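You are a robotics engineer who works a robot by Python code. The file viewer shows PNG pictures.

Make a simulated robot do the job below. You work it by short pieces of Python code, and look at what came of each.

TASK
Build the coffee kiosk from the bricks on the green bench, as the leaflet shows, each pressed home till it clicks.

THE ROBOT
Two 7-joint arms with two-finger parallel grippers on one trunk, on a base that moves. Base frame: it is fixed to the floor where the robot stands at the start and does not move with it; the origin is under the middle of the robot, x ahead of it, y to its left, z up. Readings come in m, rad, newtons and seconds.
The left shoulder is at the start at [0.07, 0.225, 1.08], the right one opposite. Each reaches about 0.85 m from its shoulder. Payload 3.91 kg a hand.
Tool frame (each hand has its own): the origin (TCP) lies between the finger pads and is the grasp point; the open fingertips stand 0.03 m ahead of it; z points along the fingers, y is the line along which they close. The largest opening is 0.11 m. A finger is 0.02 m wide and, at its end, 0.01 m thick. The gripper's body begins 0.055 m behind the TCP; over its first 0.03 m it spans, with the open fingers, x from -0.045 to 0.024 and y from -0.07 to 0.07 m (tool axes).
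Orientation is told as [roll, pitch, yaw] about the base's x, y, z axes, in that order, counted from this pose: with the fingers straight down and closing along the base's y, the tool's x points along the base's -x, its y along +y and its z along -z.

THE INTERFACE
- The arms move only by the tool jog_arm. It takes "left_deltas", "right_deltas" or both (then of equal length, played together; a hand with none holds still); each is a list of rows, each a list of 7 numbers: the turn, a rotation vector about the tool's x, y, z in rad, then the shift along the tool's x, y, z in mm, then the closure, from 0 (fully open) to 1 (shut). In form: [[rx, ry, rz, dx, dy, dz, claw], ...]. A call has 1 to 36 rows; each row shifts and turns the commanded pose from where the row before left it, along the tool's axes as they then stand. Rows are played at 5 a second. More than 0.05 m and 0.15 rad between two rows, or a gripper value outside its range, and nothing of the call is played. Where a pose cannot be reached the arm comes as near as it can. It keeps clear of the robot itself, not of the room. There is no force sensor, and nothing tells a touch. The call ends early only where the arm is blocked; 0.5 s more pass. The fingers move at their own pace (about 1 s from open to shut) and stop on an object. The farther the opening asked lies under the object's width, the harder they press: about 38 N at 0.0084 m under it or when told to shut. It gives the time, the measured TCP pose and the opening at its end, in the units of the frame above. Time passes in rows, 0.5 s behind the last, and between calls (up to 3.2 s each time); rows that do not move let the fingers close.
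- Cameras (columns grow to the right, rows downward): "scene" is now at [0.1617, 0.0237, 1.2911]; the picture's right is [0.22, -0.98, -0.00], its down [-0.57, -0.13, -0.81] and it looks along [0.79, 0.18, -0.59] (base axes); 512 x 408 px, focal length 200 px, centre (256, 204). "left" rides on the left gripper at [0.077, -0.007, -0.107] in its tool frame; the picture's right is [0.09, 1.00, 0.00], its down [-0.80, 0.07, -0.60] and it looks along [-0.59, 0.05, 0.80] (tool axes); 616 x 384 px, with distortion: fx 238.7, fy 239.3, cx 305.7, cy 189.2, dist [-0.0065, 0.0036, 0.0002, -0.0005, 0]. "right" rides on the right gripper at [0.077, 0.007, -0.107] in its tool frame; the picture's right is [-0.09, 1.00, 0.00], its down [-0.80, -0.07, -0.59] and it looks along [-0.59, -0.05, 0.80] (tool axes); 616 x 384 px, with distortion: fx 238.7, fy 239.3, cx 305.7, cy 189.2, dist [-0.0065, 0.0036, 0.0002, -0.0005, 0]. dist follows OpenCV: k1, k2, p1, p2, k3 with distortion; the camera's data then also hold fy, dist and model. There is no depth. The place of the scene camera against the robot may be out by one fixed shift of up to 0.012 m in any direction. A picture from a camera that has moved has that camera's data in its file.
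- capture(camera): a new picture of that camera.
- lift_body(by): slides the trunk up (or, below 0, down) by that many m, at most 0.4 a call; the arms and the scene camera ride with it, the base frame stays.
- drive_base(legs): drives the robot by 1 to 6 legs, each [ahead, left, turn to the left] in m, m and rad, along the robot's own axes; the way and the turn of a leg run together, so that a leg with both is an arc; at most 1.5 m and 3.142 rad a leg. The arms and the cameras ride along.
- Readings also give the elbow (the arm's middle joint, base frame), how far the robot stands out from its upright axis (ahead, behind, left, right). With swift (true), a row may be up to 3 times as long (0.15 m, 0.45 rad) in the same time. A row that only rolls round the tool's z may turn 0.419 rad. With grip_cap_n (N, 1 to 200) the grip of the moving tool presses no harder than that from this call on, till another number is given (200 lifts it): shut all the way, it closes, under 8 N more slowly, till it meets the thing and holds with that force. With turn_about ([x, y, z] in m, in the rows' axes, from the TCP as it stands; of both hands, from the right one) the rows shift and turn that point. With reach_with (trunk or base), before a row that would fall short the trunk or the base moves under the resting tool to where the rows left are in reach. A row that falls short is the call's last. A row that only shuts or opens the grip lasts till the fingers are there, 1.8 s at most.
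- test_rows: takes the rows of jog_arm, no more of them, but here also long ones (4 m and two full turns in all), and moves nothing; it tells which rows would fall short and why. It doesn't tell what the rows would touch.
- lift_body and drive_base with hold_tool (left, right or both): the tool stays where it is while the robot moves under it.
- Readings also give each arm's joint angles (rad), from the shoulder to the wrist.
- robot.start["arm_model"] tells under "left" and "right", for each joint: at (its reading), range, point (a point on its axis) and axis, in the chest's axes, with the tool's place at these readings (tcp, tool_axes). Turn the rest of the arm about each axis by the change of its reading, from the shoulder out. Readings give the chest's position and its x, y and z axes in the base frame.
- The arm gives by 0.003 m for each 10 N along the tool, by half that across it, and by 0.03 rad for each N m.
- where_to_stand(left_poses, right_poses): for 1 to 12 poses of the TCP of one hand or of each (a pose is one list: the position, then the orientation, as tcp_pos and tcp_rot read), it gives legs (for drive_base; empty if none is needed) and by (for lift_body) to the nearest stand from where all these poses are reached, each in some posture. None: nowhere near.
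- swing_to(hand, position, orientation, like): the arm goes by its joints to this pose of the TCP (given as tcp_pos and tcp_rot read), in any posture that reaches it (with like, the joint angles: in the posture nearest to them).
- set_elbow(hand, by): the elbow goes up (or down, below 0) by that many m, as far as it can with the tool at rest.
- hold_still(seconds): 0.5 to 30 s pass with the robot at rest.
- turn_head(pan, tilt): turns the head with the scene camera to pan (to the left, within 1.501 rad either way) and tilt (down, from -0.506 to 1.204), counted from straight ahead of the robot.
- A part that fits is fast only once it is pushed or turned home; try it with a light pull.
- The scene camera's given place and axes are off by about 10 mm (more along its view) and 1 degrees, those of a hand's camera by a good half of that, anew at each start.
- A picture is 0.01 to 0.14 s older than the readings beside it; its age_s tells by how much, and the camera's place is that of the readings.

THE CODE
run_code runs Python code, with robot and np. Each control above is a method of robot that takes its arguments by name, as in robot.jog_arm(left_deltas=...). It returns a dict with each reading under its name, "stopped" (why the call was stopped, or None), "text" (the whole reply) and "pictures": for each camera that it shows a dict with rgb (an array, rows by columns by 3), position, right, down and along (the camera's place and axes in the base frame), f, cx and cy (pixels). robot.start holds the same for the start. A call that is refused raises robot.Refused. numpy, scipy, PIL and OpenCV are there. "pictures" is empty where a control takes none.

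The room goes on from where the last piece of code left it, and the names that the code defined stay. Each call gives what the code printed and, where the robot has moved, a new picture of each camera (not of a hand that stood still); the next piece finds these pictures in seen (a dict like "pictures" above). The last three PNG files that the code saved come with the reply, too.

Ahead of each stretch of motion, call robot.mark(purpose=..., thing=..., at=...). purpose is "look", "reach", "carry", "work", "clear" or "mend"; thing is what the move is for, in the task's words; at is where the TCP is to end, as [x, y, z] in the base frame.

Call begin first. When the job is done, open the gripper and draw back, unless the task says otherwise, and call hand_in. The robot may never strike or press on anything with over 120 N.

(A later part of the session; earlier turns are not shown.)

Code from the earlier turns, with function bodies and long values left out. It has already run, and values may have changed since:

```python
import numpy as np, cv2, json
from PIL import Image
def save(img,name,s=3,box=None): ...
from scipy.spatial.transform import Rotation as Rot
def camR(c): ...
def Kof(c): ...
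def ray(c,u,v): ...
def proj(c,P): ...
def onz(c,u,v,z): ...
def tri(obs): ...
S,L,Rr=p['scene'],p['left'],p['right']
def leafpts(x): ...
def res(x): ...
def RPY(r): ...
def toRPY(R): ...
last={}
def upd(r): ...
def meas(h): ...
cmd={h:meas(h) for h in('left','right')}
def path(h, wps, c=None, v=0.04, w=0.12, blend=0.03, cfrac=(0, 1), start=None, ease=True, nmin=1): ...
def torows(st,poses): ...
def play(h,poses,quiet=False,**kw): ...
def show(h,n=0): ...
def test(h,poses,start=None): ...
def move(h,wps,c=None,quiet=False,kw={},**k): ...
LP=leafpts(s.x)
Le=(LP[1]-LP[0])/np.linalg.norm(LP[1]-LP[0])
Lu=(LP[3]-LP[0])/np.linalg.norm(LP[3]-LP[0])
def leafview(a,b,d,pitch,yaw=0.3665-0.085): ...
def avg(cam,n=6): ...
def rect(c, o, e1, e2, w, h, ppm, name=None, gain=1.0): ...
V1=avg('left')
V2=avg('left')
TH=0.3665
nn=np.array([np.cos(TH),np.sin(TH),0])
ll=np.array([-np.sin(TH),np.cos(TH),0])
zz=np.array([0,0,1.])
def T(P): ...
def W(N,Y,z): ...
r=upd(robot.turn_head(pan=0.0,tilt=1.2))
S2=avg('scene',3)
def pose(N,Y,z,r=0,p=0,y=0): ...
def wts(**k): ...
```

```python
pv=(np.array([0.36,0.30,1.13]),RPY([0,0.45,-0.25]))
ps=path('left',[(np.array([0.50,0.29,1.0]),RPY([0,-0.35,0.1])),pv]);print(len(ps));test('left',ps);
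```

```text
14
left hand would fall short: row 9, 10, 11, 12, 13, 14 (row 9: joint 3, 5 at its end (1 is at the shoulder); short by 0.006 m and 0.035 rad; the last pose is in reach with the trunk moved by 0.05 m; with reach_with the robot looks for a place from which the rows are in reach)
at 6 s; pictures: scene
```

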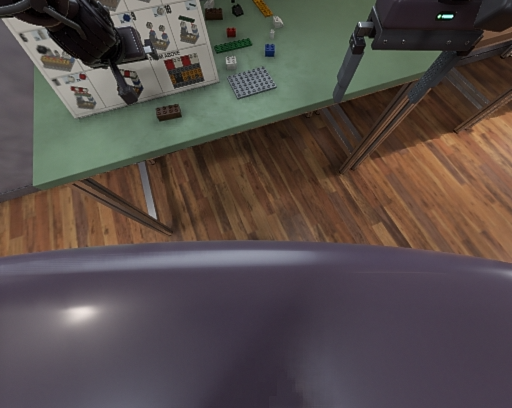

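```python
AM=robot.start['arm_model']
def rod(a,t):
    K=np.array([[0,-a[2],a[1]],[a[2],0,-a[0]],[-a[1],a[0],0]]);return np.eye(3)+np.sin(t)*K+(1-np.cos(t))*K@K
for h in AM:
    for k in('at','range','point','axis','tcp','tool_axes'): AM[h][k]=np.array(AM[h][k],float)
    AM[h]['axis']/=np.linalg.norm(AM[h]['axis'],axis=1)[:,None]
def fk(h,q):
    m=AM[h];R=np.eye(3);t=np.zeros(3);pts=[];axs=[]
    for i in range(7):
        pts.append(R@m['point'][i]+t);axs.append(R@m['axis'][i])
        Ri=rod(m['axis'][i],q[i]-m['at'][i]);t=t+R@(m['point'][i]-Ri@m['point'][i]);R=R@Ri
    return R@m['tcp']+t,R@m['tool_axes'].T,np.array(pts),np.array(axs)
def ik(h,p_,R_,q0,it=80,marg=0.03):
    q=np.array(q0,float);lo,hi=AM[h]['range'].T;lo=lo+marg;hi=hi-marg;q=np.clip(q,lo,hi)
    for _ in range(it):
        pp,RR,pts,axs=fk(h,q);e=np.r_[p_-pp,0.3*Rot.from_matrix(R_@RR.T).as_rotvec()]
        if np.linalg.norm(e)<2e-4:break
        J=np.r_[np.cross(axs,pp-pts).T,0.3*axs.T];act=np.ones(7,bool)
        for _ in range(3):
            Ja=J*act;dq=Ja.T@np.linalg.solve(Ja@Ja.T+2e-4*np.eye(6),e)
            bad=((q>=hi-1e-9)&(dq>0))|((q<=lo+1e-9)&(dq<0))
            if not bad.any():break
            act&=~bad
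        dq*=min(1,0.3/max(1e-9,abs(dq).max()));q=np.clip(q+dq,lo,hi)
    return q,np.linalg.norm(e)
def chest(): return np.array(last['chest position']),np.array(last['chest axes']).T
cp,cR=chest();x=fk('left',last['left_joint angles']);print(cp+cR@x[0],last['left_tcp_pos'],toRPY(cR@x[1]),cp+cR@x[2][3])
for pos,rp in [([0.36,0.30,1.05],[0,0.3,-0.25]),([0.36,0.30,1.0],[0,0.45,-0.25]),([0.36,0.25,1.05],[0,0.3,-0.5]),([0.36,0.25,1.08],[-0.3,0.2,-0.5]),([0.36,0.25,1.08],[-0.4,0.3,-0.4]),([0.36,0.25,1.08],[0,0,-1.57]),([0.34,0.22,1.06],[0,0,-1.57])]:
    q,e=ik('left',cR.T@(np.array(pos)-cp),cR.T@RPY(rp),last['left_joint angles']);print(pos,rp,q.round(2),round(e,4))
```

```text
[0.6057 0.2864 0.917 ] [0.6087, 0.2866, 0.915] [ 0.005  -0.8399  0.2778] [0.2448 0.4558 1.1641]
[0.36, 0.3, 1.05] [0, 0.3, -0.25] [ 2.87  0.6  -2.54  2.03 -1.44  0.99  2.19] 0.0545
[0.36, 0.3, 1.0] [0, 0.45, -0.25] [ 2.69  0.58 -2.54  2.01 -1.44  0.96  2.19] 0.052
[0.36, 0.25, 1.05] [0, 0.3, -0.5] [ 2.89  0.45 -2.54  2.   -1.44  1.08  1.93] 0.0138
[0.36, 0.25, 1.08] [-0.3, 0.2, -0.5] [ 2.94  0.65 -2.54  1.95 -1.44  1.22  1.92] 0.0284
[0.36, 0.25, 1.08] [-0.4, 0.3, -0.4] [ 2.85  0.66 -2.54  1.89 -1.44  1.3   2.01] 0.0377
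[0.36, 0.25, 1.08] [0, 0, -1.57] [ 2.94  0.71 -2.4   2.04 -1.44  0.92  0.96] 0.0255
[0.34, 0.22, 1.06] [0, 0, -1.57] [ 2.94  0.78 -2.28  2.18 -1.44  0.92  1.12] 0.0073
at 6 s; pictures: none, as the robot has not moved
```

```python
rng=np.random.default_rng(0)
def ikm(h,p_,R_,seeds,nr=3):
    best=(None,9)
    lo,hi=AM[h]['range'].T
    for q0 in list(seeds)+[rng.uniform(lo,hi) for _ in range(nr)]:
        q,e=ik(h,p_,R_,q0,it=60)
        if e<best[1]:best=(q,e)
        if e<1e-3:break
    return best
import time;t0=time.time()
qs=np.array(last['right_joint angles'])
for dz in(-0.1,-0.2,-0.3,-0.4,-0.5):
  for pit in (0,-0.4):
    s_=''
    for y in(0.2,0.1,0,-0.1,-0.225,-0.35):
        ok=[];q0=qs
        for x in np.arange(0.3,0.86,0.025):
            q,e=ik('right',np.array([x,y,dz]),RPY([0,pit,0.3]),q0,it=50)
            if e<1.5e-3: ok.append(x);q0=q
        s_+=' y%.2f:[%.2f,%.3f]'%(y,min(ok),max(ok)) if ok else ' y%.2f:none'%y
    print(dz,pit,s_)
print(time.time()-t0)
```

```text
-0.1 0  y0.20:none y0.10:[0.38,0.525] y0.00:[0.35,0.600] y-0.10:[0.33,0.625] y-0.23:[0.30,0.625] y-0.35:[0.48,0.600]
-0.1 -0.4  y0.20:[0.43,0.500] y0.10:[0.45,0.650] y0.00:[0.43,0.725] y-0.10:[0.38,0.750] y-0.23:[0.38,0.750] y-0.35:[0.45,0.725]
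-0.2 0  y0.20:none y0.10:[0.38,0.550] y0.00:[0.38,0.625] y-0.10:[0.33,0.650] y-0.23:[0.33,0.650] y-0.35:[0.40,0.650]
-0.2 -0.4  y0.20:[0.43,0.525] y0.10:[0.45,0.675] y0.00:[0.43,0.725] y-0.10:[0.38,0.750] y-0.23:[0.38,0.775] y-0.35:[0.35,0.750]
-0.3 0  y0.20:none y0.10:[0.35,0.525] y0.00:[0.35,0.625] y-0.10:[0.30,0.650] y-0.23:[0.30,0.650] y-0.35:[0.33,0.650]
-0.3 -0.4  y0.20:[0.40,0.550] y0.10:[0.40,0.650] y0.00:[0.40,0.725] y-0.10:[0.33,0.750] y-0.23:[0.35,0.750] y-0.35:[0.30,0.750]
-0.4 0  y0.20:none y0.10:[0.30,0.525] y0.00:[0.30,0.600] y-0.10:[0.30,0.625] y-0.23:[0.30,0.650] y-0.35:[0.30,0.650]
-0.4 -0.4  y0.20:[0.30,0.550] y0.10:[0.35,0.675] y0.00:[0.33,0.700] y-0.10:[0.30,0.725] y-0.23:[0.30,0.750] y-0.35:[0.30,0.725]
-0.5 0  y0.20:[0.30,0.350] y0.10:[0.30,0.525] y0.00:[0.30,0.550] y-0.10:[0.30,0.600] y-0.23:[0.30,0.625] y-0.35:[0.30,0.600]
-0.5 -0.4  y0.20:[0.30,0.500] y0.10:[0.30,0.600] y0.00:[0.30,0.650] y-0.10:[0.30,0.675] y-0.23:[0.30,0.700] y-0.35:[0.30,0.675]
29.475351572036743
at 6 s; pictures: none, as the robot has not moved
```

```python
for pos,rp in [([0.34,0.18,1.04],[0,0,-2.6]),([0.34,0.18,1.04],[0,-0.25,-2.6]),([0.36,0.15,1.04],[0,-0.25,-2.6]),([0.34,0.2,1.03],[0,-0.3,-2.3]),([0.34,0.2,1.03],[0,-0.3,-1.9]),([0.32,0.2,1.03],[0,-0.3,-1.57]),([0.33,0.2,1.03],[0,0.3,-0.5]),([0.33,0.2,1.03],[0,0.45,-0.5])]:
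    q,e=ik('left',cR.T@(np.array(pos)-cp),cR.T@RPY(rp),last['left_joint angles'],it=150);print(pos,rp,q.round(2),round(e,4))
```

```text
[0.34, 0.18, 1.04] [0, 0, -2.6] [ 2.76  0.77 -2.08  2.21 -1.43  0.87  0.25] 0.0
[0.34, 0.18, 1.04] [0, -0.25, -2.6] [ 2.73  0.76 -2.19  2.09 -1.41  1.05  0.12] 0.0
[0.36, 0.15, 1.04] [0, -0.25, -2.6] [ 2.58  0.69 -2.05  2.   -1.44  1.01  0.16] 0.0
[0.34, 0.2, 1.03] [0, -0.3, -2.3] [ 2.77  0.9  -2.26  2.13 -1.38  1.01  0.38] 0.0
[0.34, 0.2, 1.03] [0, -0.3, -1.9] [ 2.72  1.04 -2.14  2.19 -1.41  0.91  0.82] 0.0
[0.32, 0.2, 1.03] [0, -0.3, -1.57] [ 2.74  1.17 -2.04  2.32 -1.43  0.86  1.22] 0.0
[0.33, 0.2, 1.03] [0, 0.3, -0.5] [ 2.82  0.51 -2.34  2.1  -1.44  1.09  2.15] 0.0
[0.33, 0.2, 1.03] [0, 0.45, -0.5] [ 2.81  0.3  -2.46  2.02 -1.44  1.22  2.01] 0.0001
at 6 s; pictures: none, as the robot has not moved
```

```python
pv=(np.array([0.34,0.2,1.025]),RPY([0,0.33,-0.4]))
ps=path('left',[(np.array([0.50,0.26,0.97]),RPY([0,-0.35,0.05])),pv]);print(len(ps));r=test('left',ps)
if 'every row' in r['text']:
    robot.mark(purpose='clear',thing='leaflet',at=list(map(float,pv[0])))
    r=play('left',ps);V3=avg('left',3);save(V3['rgb'],'a.png',2.4)
```

```text
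13
every row is in reach
left t=9.9 rows 13 pos [0.3392 0.2005 1.0254] rot [ 0.001  0.332 -0.4  ] err mm [-0.8  0.5  0.4] mrad [ 2.  1. -0.] w 0.1101
at 10 s; pictures: scene, left, a.png
```

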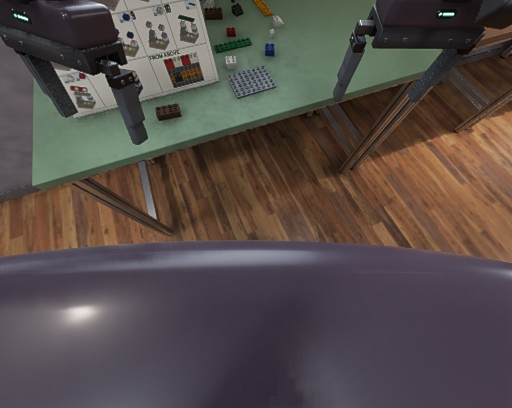

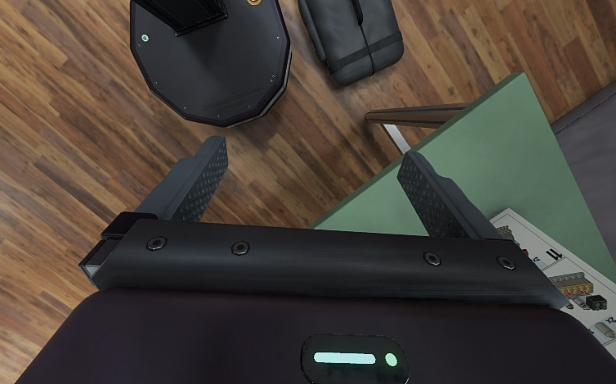

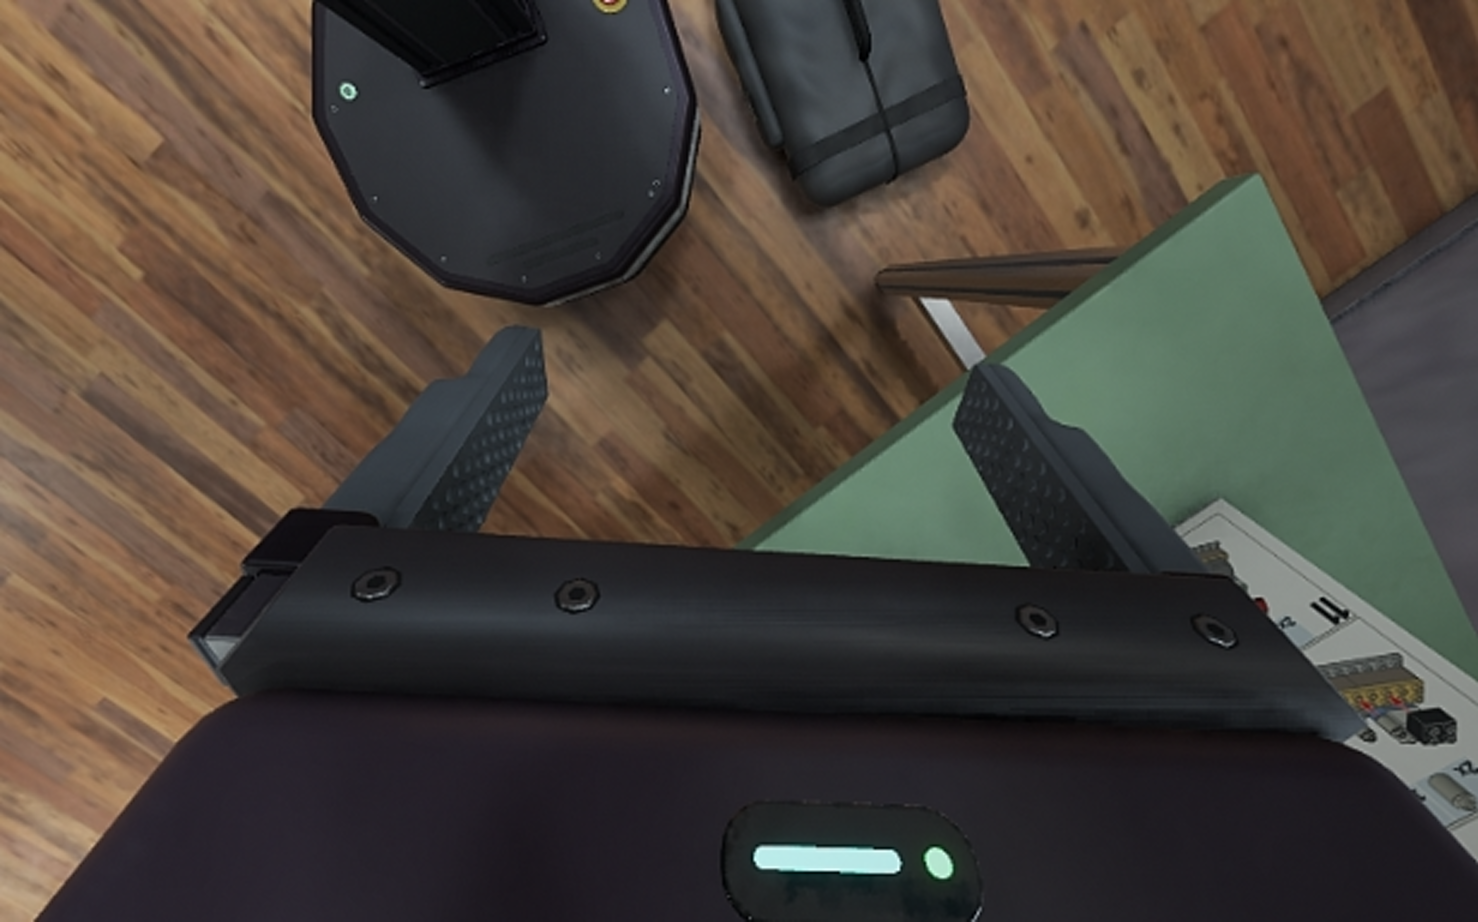

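```python
for z in(0.1,0.15,0.2,0.25,0.3):
    print(z,[onz(V3,u/2.4,v/2.4,z)[:2].round(3) for u,v in[(540,303),(436,286),(360,214),(314,115),(688,190),(696,95)]],'col',[onz(V3,u/2.4,v/2.4,z)[:2].round(3) for u,v in[(428,85),(546,38)]])
for z in(0.5,0.6,0.7,0.8): print(z,onz(V3,325/2.4,5/2.4,z))
for z in (0,0.1,0.2): print('bag',[onz(V3,u/2.4,v/2.4,z)[:2].round(3) for u,v in[(818,205),(965,140),(718,20),(765,140)]])
print('leg',T(onz(V3,878/2.4,281/2.4,0)),'corner',T(onz(V3,1257/2.4,174/2.4,0.78)))
```

```text
0.1 [array([ 0.252, -0.103]), array([ 0.169, -0.261]), array([ 0.026, -0.328]), array([-0.127, -0.324]), array([0.161, 0.206]), array([0.033, 0.265])] col [array([-0.11 , -0.134]), array([-0.112,  0.069])]
0.15 [array([ 0.254, -0.088]), array([ 0.175, -0.239]), array([ 0.039, -0.302]), array([-0.107, -0.299]), array([0.167, 0.206]), array([0.045, 0.263])] col [array([-0.09 , -0.117]), array([-0.092,  0.075])]
0.2 [array([ 0.257, -0.073]), array([ 0.182, -0.217]), array([ 0.052, -0.277]), array([-0.086, -0.273]), array([0.174, 0.206]), array([0.058, 0.26 ])] col [array([-0.071, -0.101]), array([-0.073,  0.082])]
0.25 [array([ 0.259, -0.058]), array([ 0.188, -0.194]), array([ 0.065, -0.251]), array([-0.066, -0.248]), array([0.181, 0.207]), array([0.071, 0.257])] col [array([-0.051, -0.085]), array([-0.053,  0.089])]
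0.3 [array([ 0.261, -0.043]), array([ 0.194, -0.172]), array([ 0.078, -0.226]), array([-0.046, -0.222]), array([0.187, 0.207]), array([0.084, 0.255])] col [array([-0.032, -0.068]), array([-0.033,  0.095])]
0.5 [-0.0417 -0.0639  0.5   ]
0.6 [ 0.0109 -0.022   0.6   ]
0.7 [0.0635 0.0199 0.7   ]
0.8 [0.1161 0.0618 0.8   ]
bag [array([0.246, 0.427]), array([0.224, 0.713]), array([-0.087,  0.343]), array([0.112, 0.365])]
bag [array([0.251, 0.409]), array([0.23 , 0.669]), array([-0.053,  0.332]), array([0.129, 0.352])]
bag [array([0.256, 0.39 ]), array([0.237, 0.626]), array([-0.02,  0.32]), array([0.145, 0.338])]
leg [0.5655 0.3207 0.    ] corner [0.5188 0.3777 0.78  ]
at 10 s; pictures: none, as the robot has not moved
```

```python
def leg_to(N,Y,rel):
    x,y,a=last['robot x, y, heading'];t=W(N,Y,0)[:2]-[x,y];da=rel+TH-a
    t=np.array([[np.cos(a),np.sin(a)],[-np.sin(a),np.cos(a)]])@t
    sx,cx=(np.sin(da)/da,(1-np.cos(da))/da) if abs(da)>1e-6 else (1,0)
    d=np.linalg.solve([[sx,-cx],[cx,sx]],t);return [float(d[0]),float(d[1]),float(da)]
def resync():
    for h in cmd: cmd[h]=meas(h)
def stand():
    x,y,a=last['robot x, y, heading'];return np.r_[T(np.array([x,y,0]))[:2],a-TH,last['chest position'][2]]
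robot.mark(purpose='reach',thing='bricks on the green bench',at=list(map(float,W(0.78,-0.25,1.14))))
r=upd(robot.lift_body(by=0.12));print(r['stopped'],last['left_tcp_pos'],last['right_tcp_pos'])
lg=leg_to(0.36,-0.41,0.80);print(lg)
r=upd(robot.drive_base(legs=[lg]));print(r['text']);resync();print(stand())
r=upd(robot.turn_head(pan=-0.6,tilt=0.85))
S3=avg('scene',3);R3=avg('right',3);save(S3['rgb'],'a.png',2.5);save(R3['rgb'][::-1,::-1],'b.png',2.4)
```

```text
None [0.3391, 0.2008, 1.1453] [0.3971, -0.1977, 1.1401]
[0.27879618276066154, -0.5078548329209621, 1.1655000000000002]
time: 15.1
left_tcp_pos: [0.4441, 0.1316, 1.146]
left_tcp_rot: [0.003, 0.332, 0.738]
left_gripper_width: 0.1101
left_joint angles: [2.822, 0.468, -2.398, 2.066, -1.403, 1.126, 2.21]
left_elbow: [0.2379, 0.0401, 1.4551]
right_tcp_pos: [0.8303, 0.0179, 1.1416]
right_tcp_rot: [0.002, 0.004, 1.139]
right_gripper_width: 0.1101
right_joint angles: [2.628, 0.745, -2.124, 2.051, -1.464, 0.747, 2.7]
right_elbow: [0.9411, -0.2583, 1.3993]
trunk travel left (down, up): [-0.695, 0.245]
robot x, y, heading: [0.4766, -0.2622, 1.134]
stands out: [0.456, 0.265, 0.421, 0.495]
chest position: [0.4875, -0.2568, 1.2001]
chest axes: [[0.419, 0.908, -0.0047], [-0.908, 0.419, 0.002], [0.0038, 0.0035, 1.0]]
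head pan, tilt: [0.0, 1.199]
cut short: leg 1
[ 0.351  -0.4156  0.7675  1.2001]
at 16 s; pictures: scene, right, left, a.png, b.png
```

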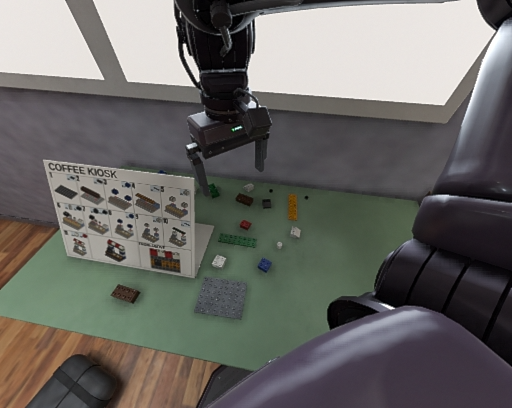

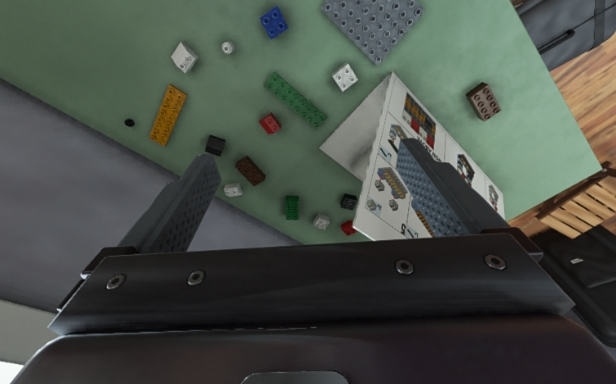

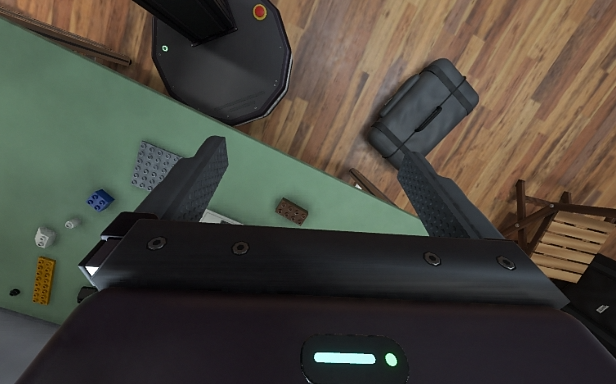

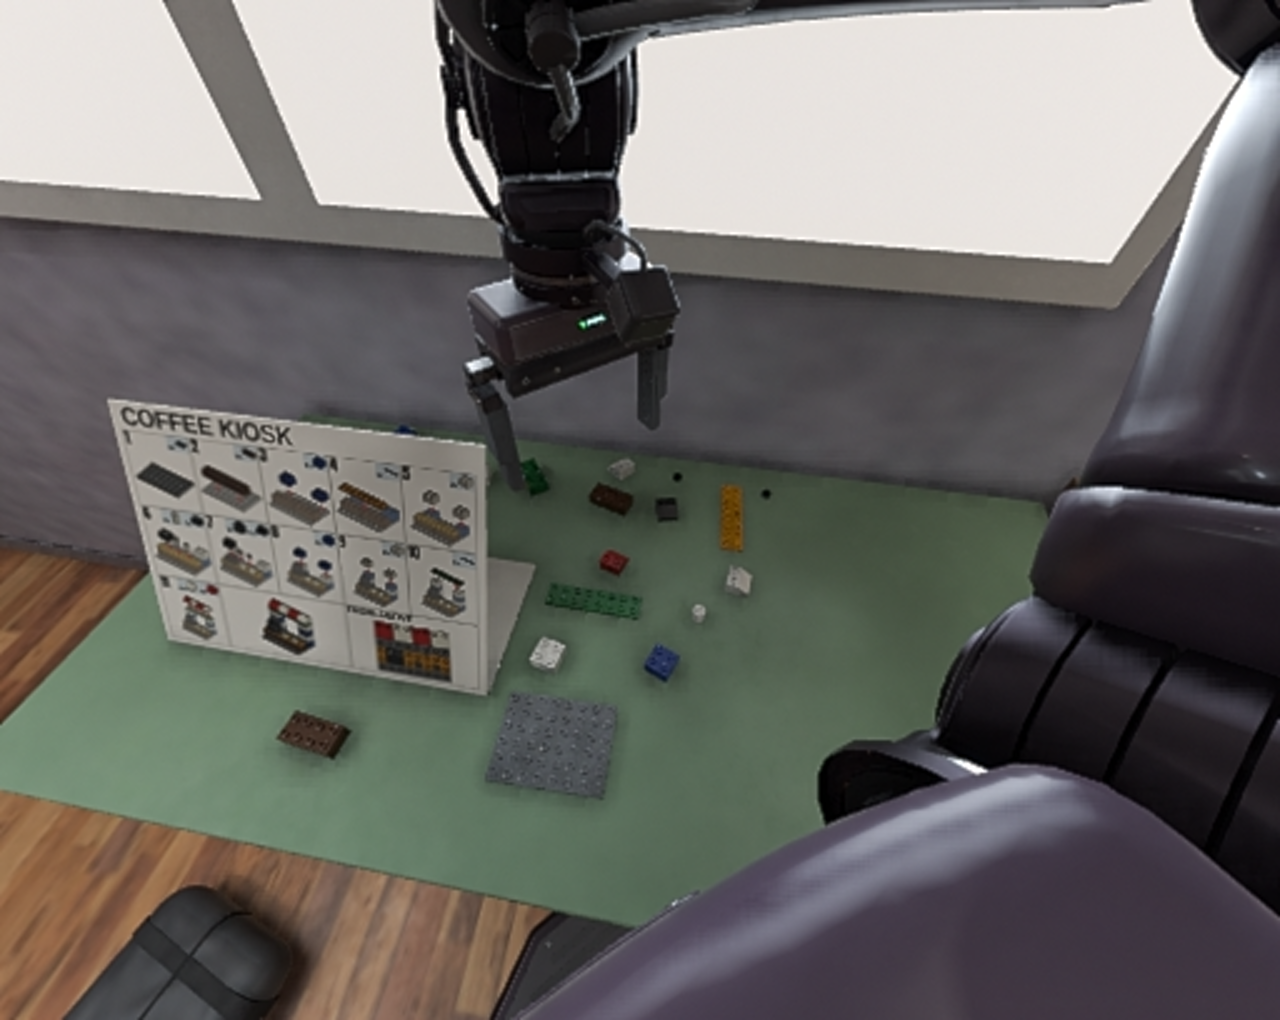

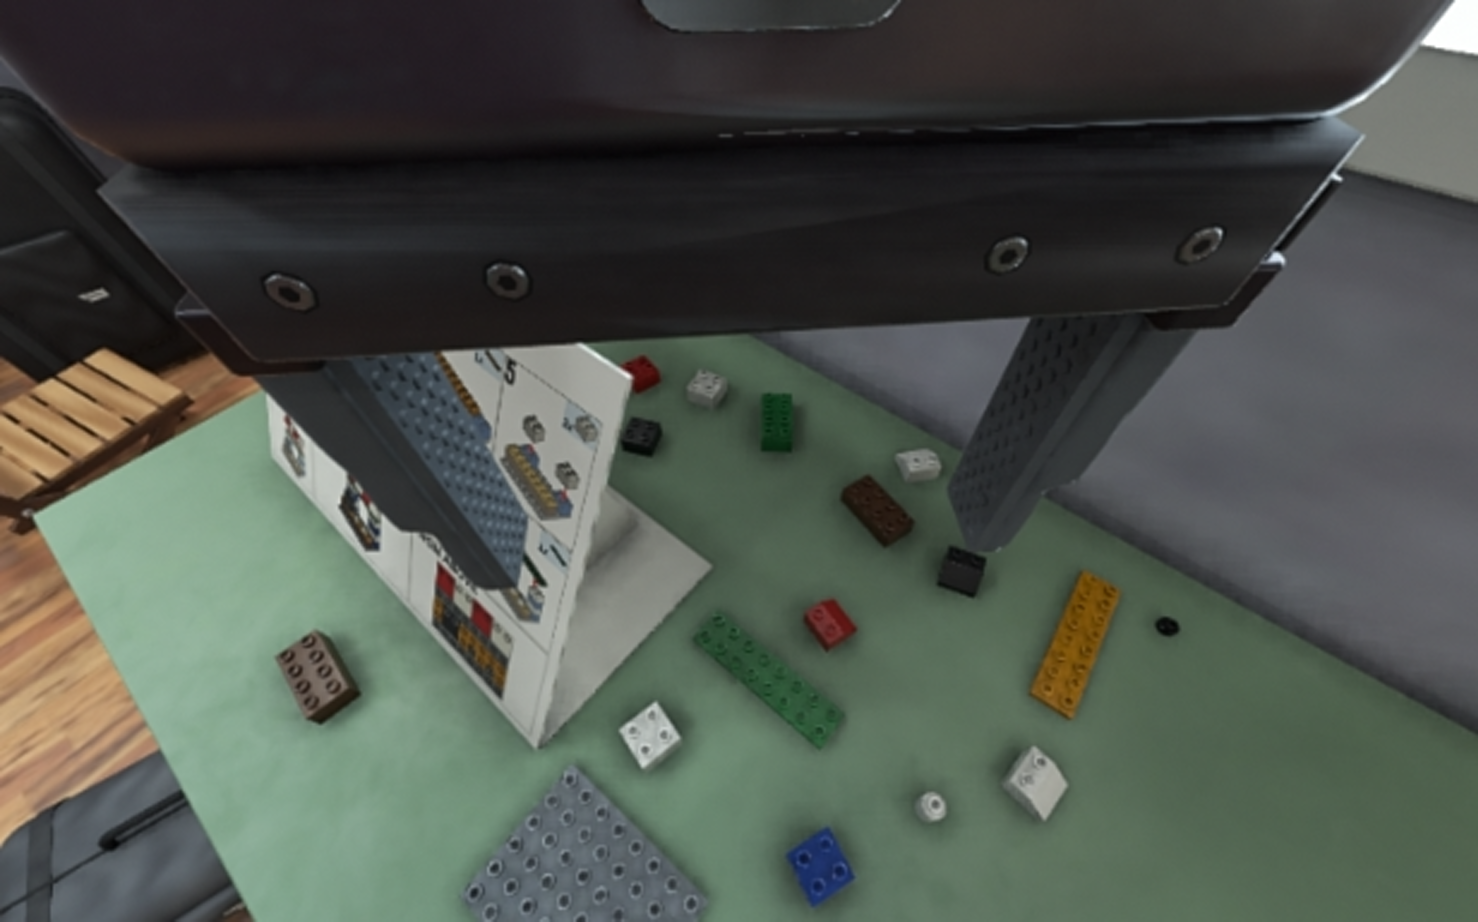

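```python
print(proj(S3,LP)*2.5, proj(R3,LP), (np.array([615,383])-proj(R3,LP))*2.4)
def tmap(c,name,z=0.79,N=(0.5,1.18),Y=(-0.6,0.42),ppm=1450,gain=1.2,grid=0.1):
    im=rect(c,W(N[1],Y[1],z),-ll,-nn,Y[1]-Y[0],N[1]-N[0],ppm,gain=gain).copy()
    if grid:
      for a in np.arange(np.ceil(N[0]/grid),N[1]/grid)*grid:
        y=int((N[1]-a)*ppm);cv2.line(im,(0,y),(12,y),(255,255,0),1);cv2.putText(im,'%.2f'%a,(14,y+4),0,0.45,(255,255,0),1)
        for b in np.arange(np.ceil(Y[0]/grid),Y[1]/grid)*grid: cv2.circle(im,(int((Y[1]-b)*ppm),y),1,(255,255,0),-1)
      for b in np.arange(np.ceil(Y[0]/grid),Y[1]/grid)*grid:
        x=int((Y[1]-b)*ppm);cv2.putText(im,'%.2f'%b,(x-18,14),0,0.45,(255,255,0),1)
    Image.fromarray(im).save(name);return im
tmap(S3,'a.png');tmap(R3,'b.png');
```

```text
[[190.3636 633.9717]
 [499.7197 687.9693]
 [490.1324 444.4348]
 [114.3139 399.6924]] [[499.701  196.724 ]
 [388.7893  80.0045]
 [361.7837 233.1436]
 [523.151  336.331 ]] [[276.7176 447.0623]
 [542.9056 727.1893]
 [607.7191 359.6553]
 [220.4376 112.0056]]
at 16 s; pictures: a.png, b.png
```

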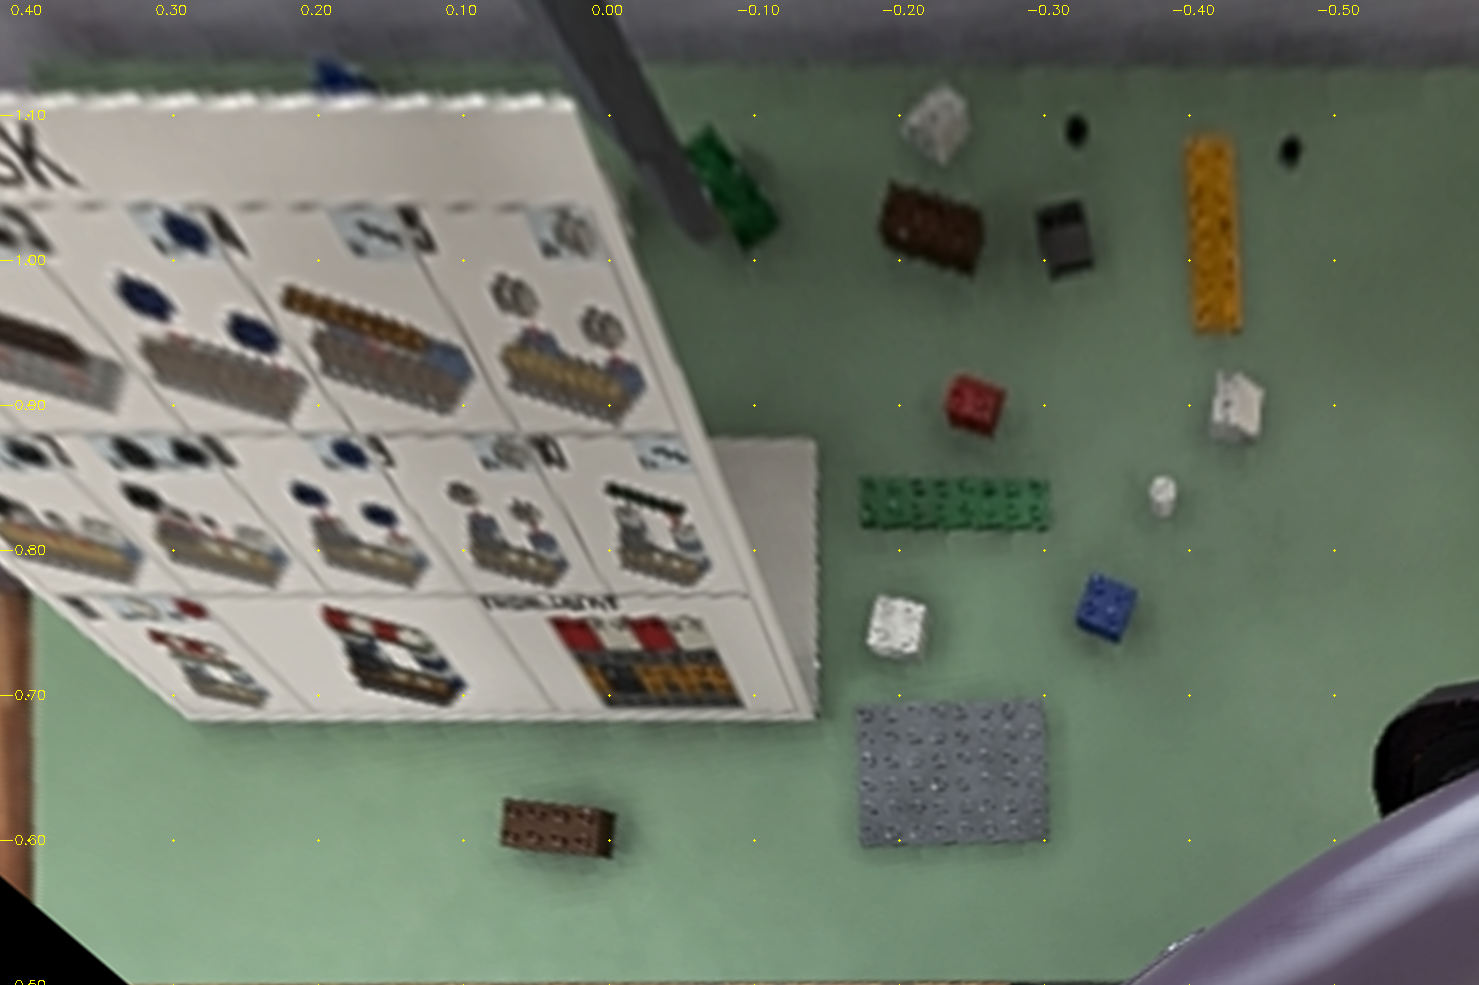

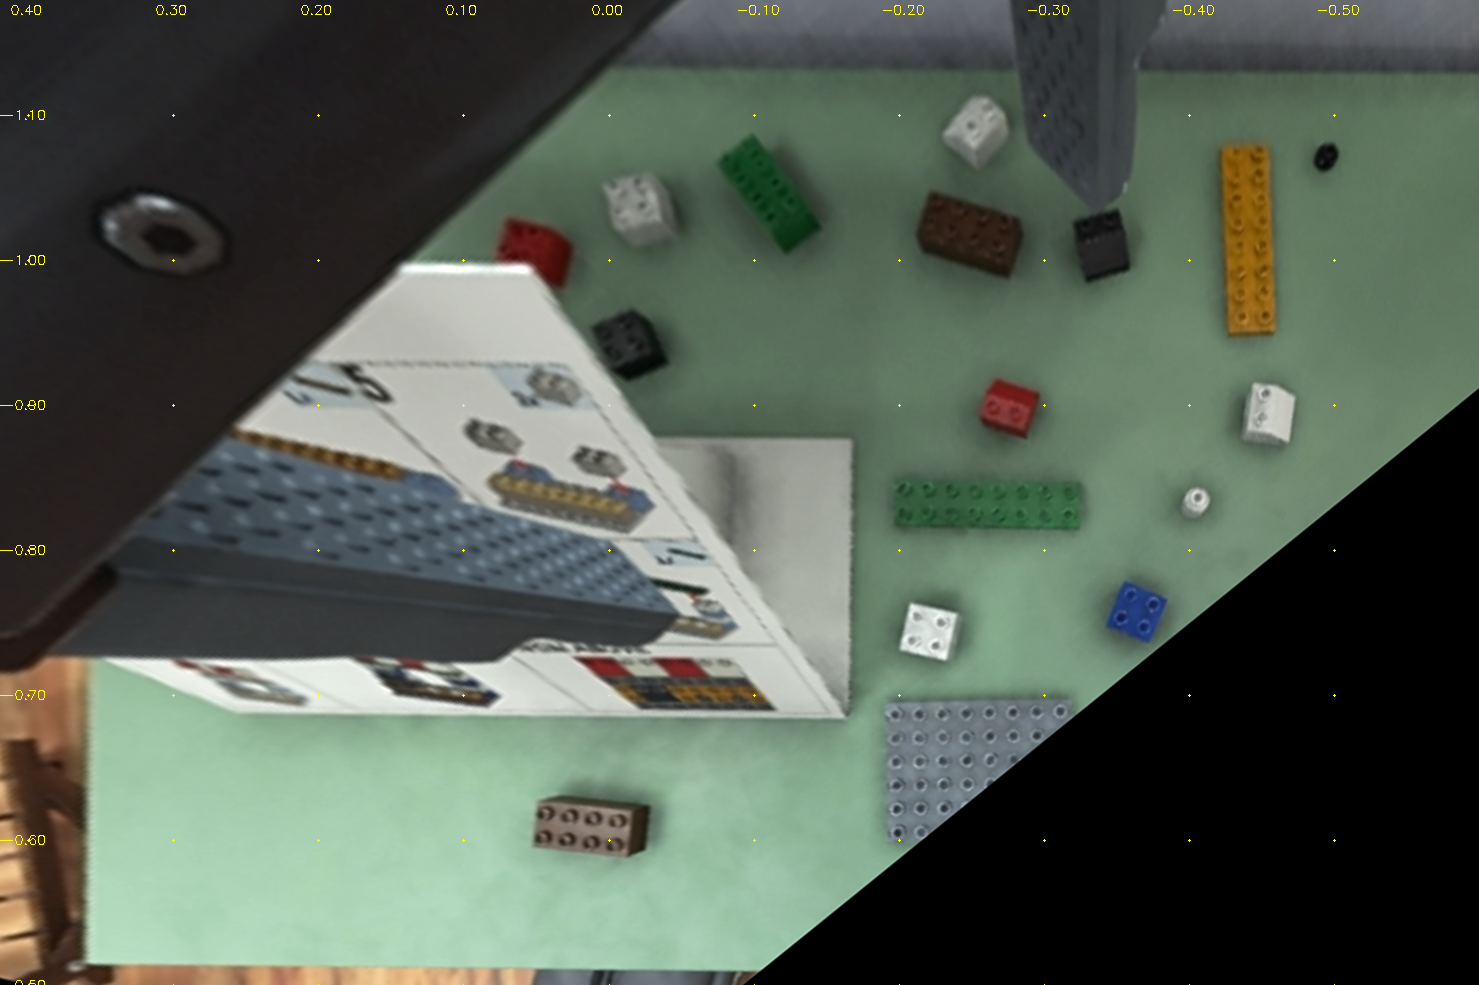

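```python
def ORI(yaw,pitch=0.,roll=0.): return RPY([roll,pitch,yaw+TH])
VIEWS=[]
def snap(h='right',n=4,tag=''):
    c=avg(h,n);c['tp'],c['tR']=meas(h);c['h']=h;c['w']=last[h+'_gripper_width'];c['tag']=tag;c['id']=len(VIEWS);c['stand']=stand()
    c['raw']=(c['position'].copy(),camR(c));VIEWS.append(c);return c
R3=snap(tag='first')
print('window frame bottom',[T(S['position']+ray(S,u,v)*((1.16-S['position']@nn)/(ray(S,u,v)@nn))) for u,v in[(300,106),(300,96),(50,113)]])
pv=(W(0.98,-0.26,1.02),ORI(1.42,-0.36))
ps=path('right',[(W(0.90,-0.28,1.11),ORI(1.15,-0.2)),pv]);r=test('right',ps)
if 'every row' in r['text']:
    robot.mark(purpose='reach',thing='brown 2x4 brick',at=list(map(float,W(1.018,-0.24,0.82))))
    r=play('right',ps);R4=snap(tag='behind');save(R4['rgb'][::-1,::-1],'a.png',2.4);tmap(R4,'b.png')
```

```text
window frame bottom [array([ 1.16  , -0.3926,  1.1087]), array([ 1.16  , -0.387 ,  1.1509]), array([1.16  , 0.6744, 1.1106])]
every row is in reach
right t=19.5 rows 9 pos [1.0061 0.1076 1.0213] rot [-0.004 -0.356  1.786] err mm [-2.  -0.9  1.3] mrad [-3. -5. -2.] w 0.1101
at 20 s; pictures: scene, right, a.png, b.png
```

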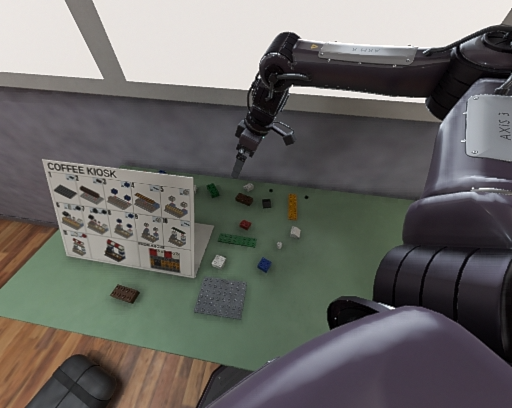

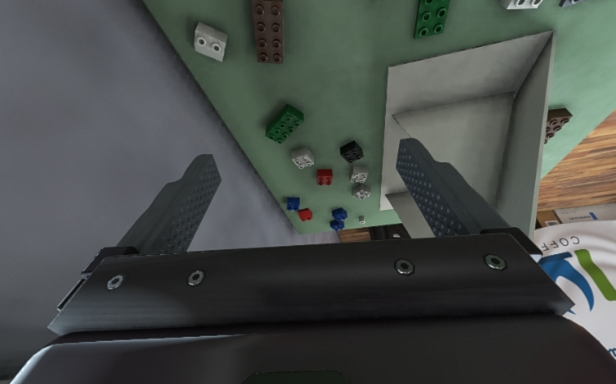

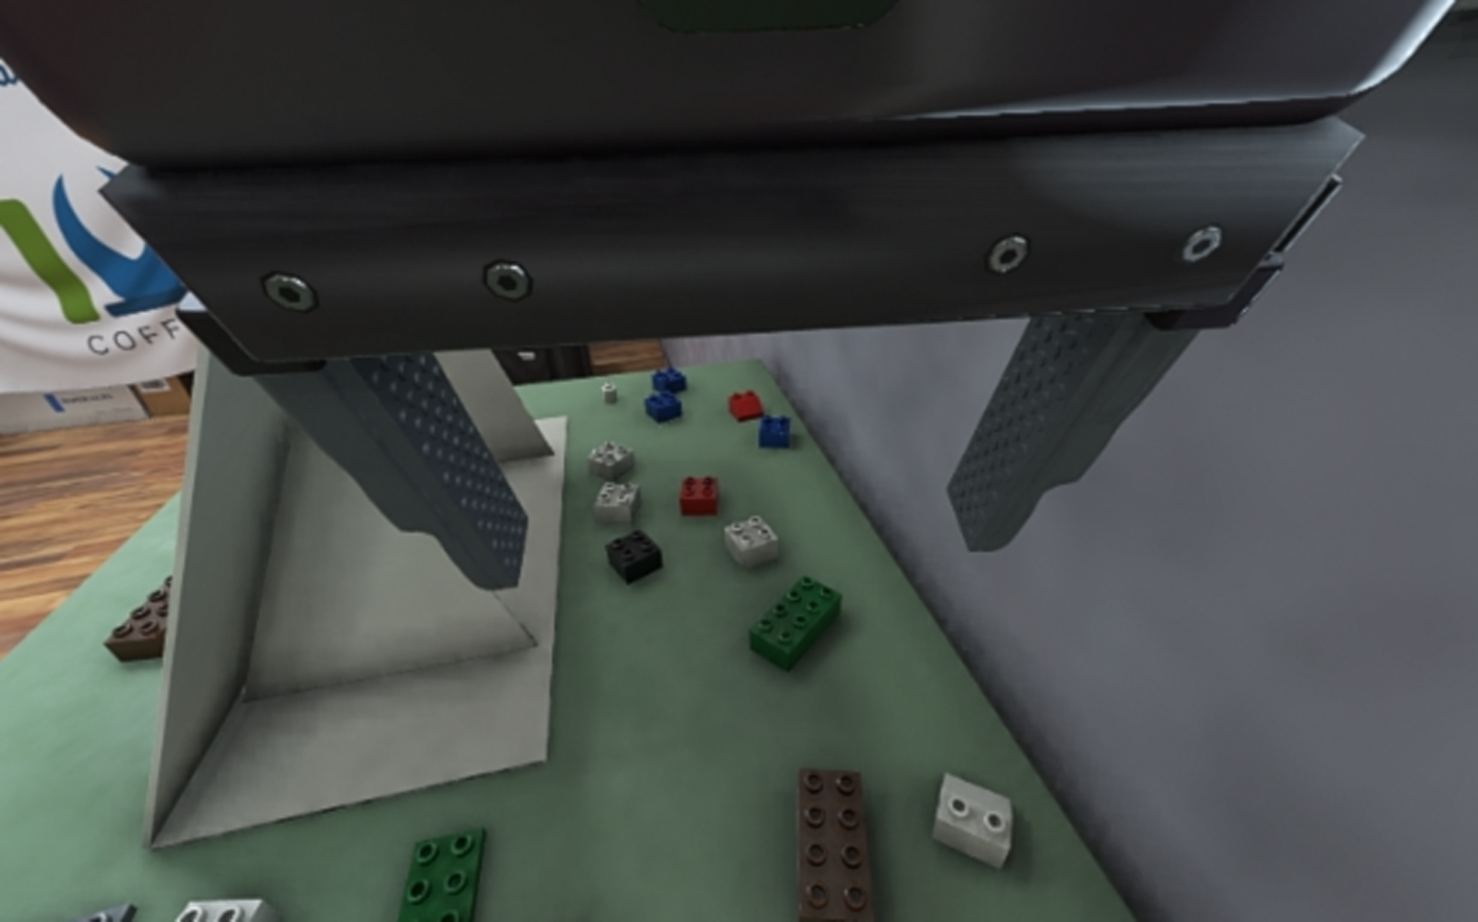

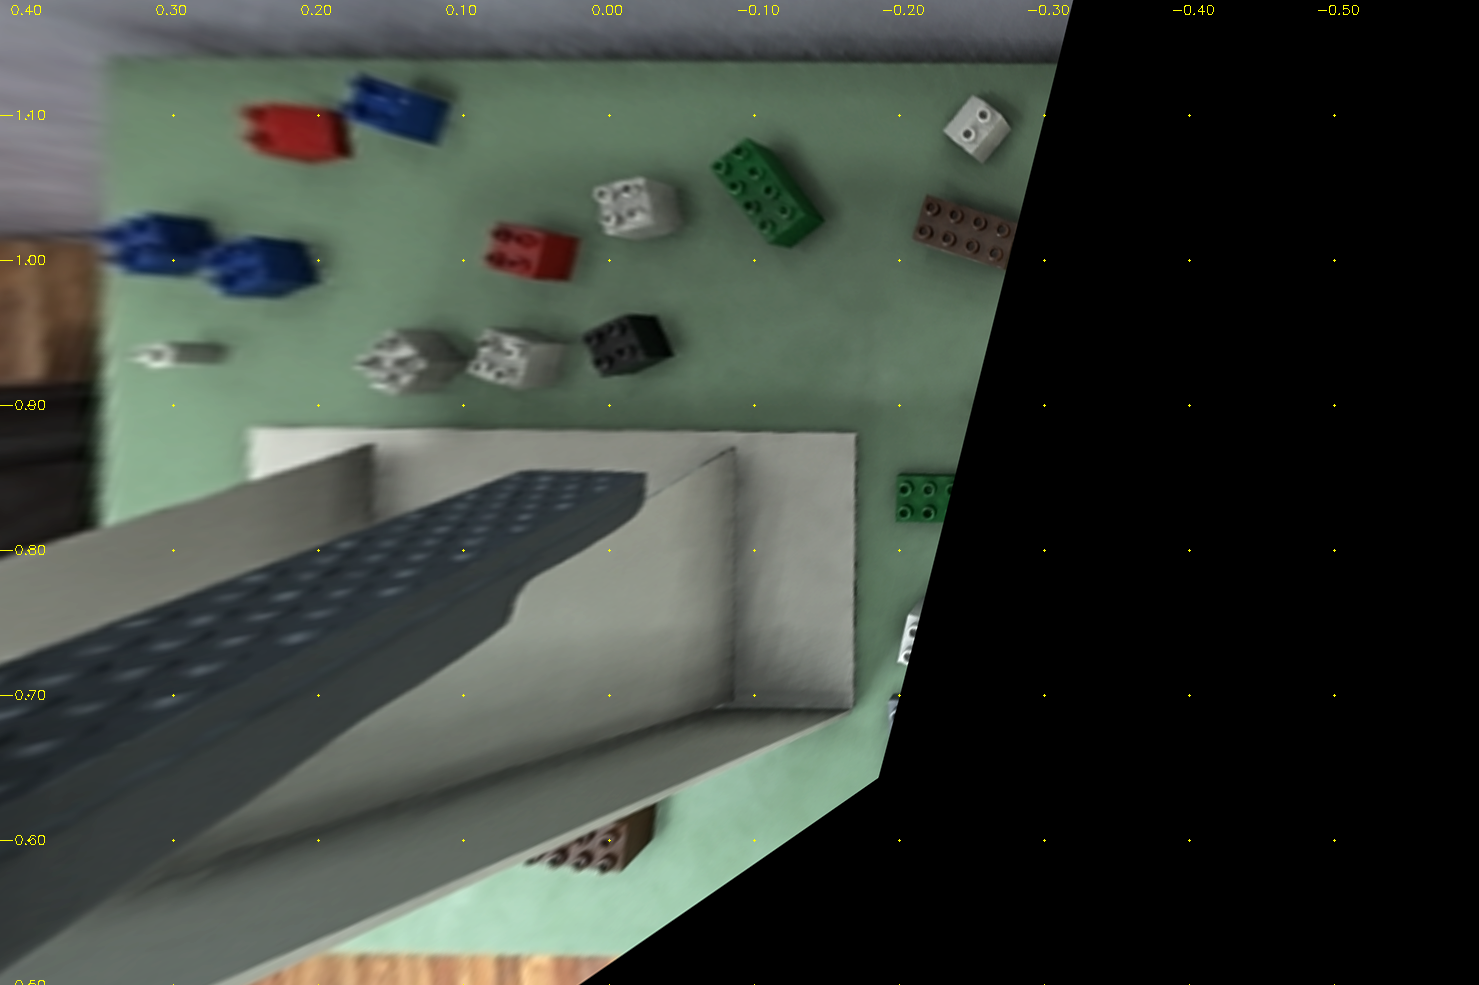

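```python
def fl(u,v,s=2.4): return 615-(u+0.5)/s+0.5,383-(v+0.5)/s+0.5
print('foot corner',T(tri([(R3,*fl(712,566)),(R4,*fl(546,761))])[0]),'leaf corner',T(tri([(R3,*fl(539,746)),(R4,*fl(151,848))])[0]))
print('green stud',T(tri([(R3,*fl(720,621)),(R4,*fl(463,843))])[0]))
def cw(w): return float(np.clip(1-w/0.11,0,1))
pv=(W(1.017,-0.25,0.885),ORI(1.33))
ps=path('right',[pv],c=cw(0.056));r=test('right',ps)
if 'every row' in r['text']:
    r=play('right',ps);R5=snap(tag='pre brown2');save(R5['rgb'][::-1,::-1],'a.png',4,(120,130,500,384))
```

```text
foot corner [ 0.8798 -0.1644  0.7811] leaf corner [ 0.687  -0.1622  0.7836]
green stud [ 0.8436 -0.2043  0.7901]
every row is in reach
right t=21.9 rows 6 pos [1.0363 0.1285 0.8852] rot [0.    0.001 1.693] err mm [-2.7 -2.5  0.2] mrad [-1. -0. -3.] w 0.056
at 22 s; pictures: scene, right, a.png
```

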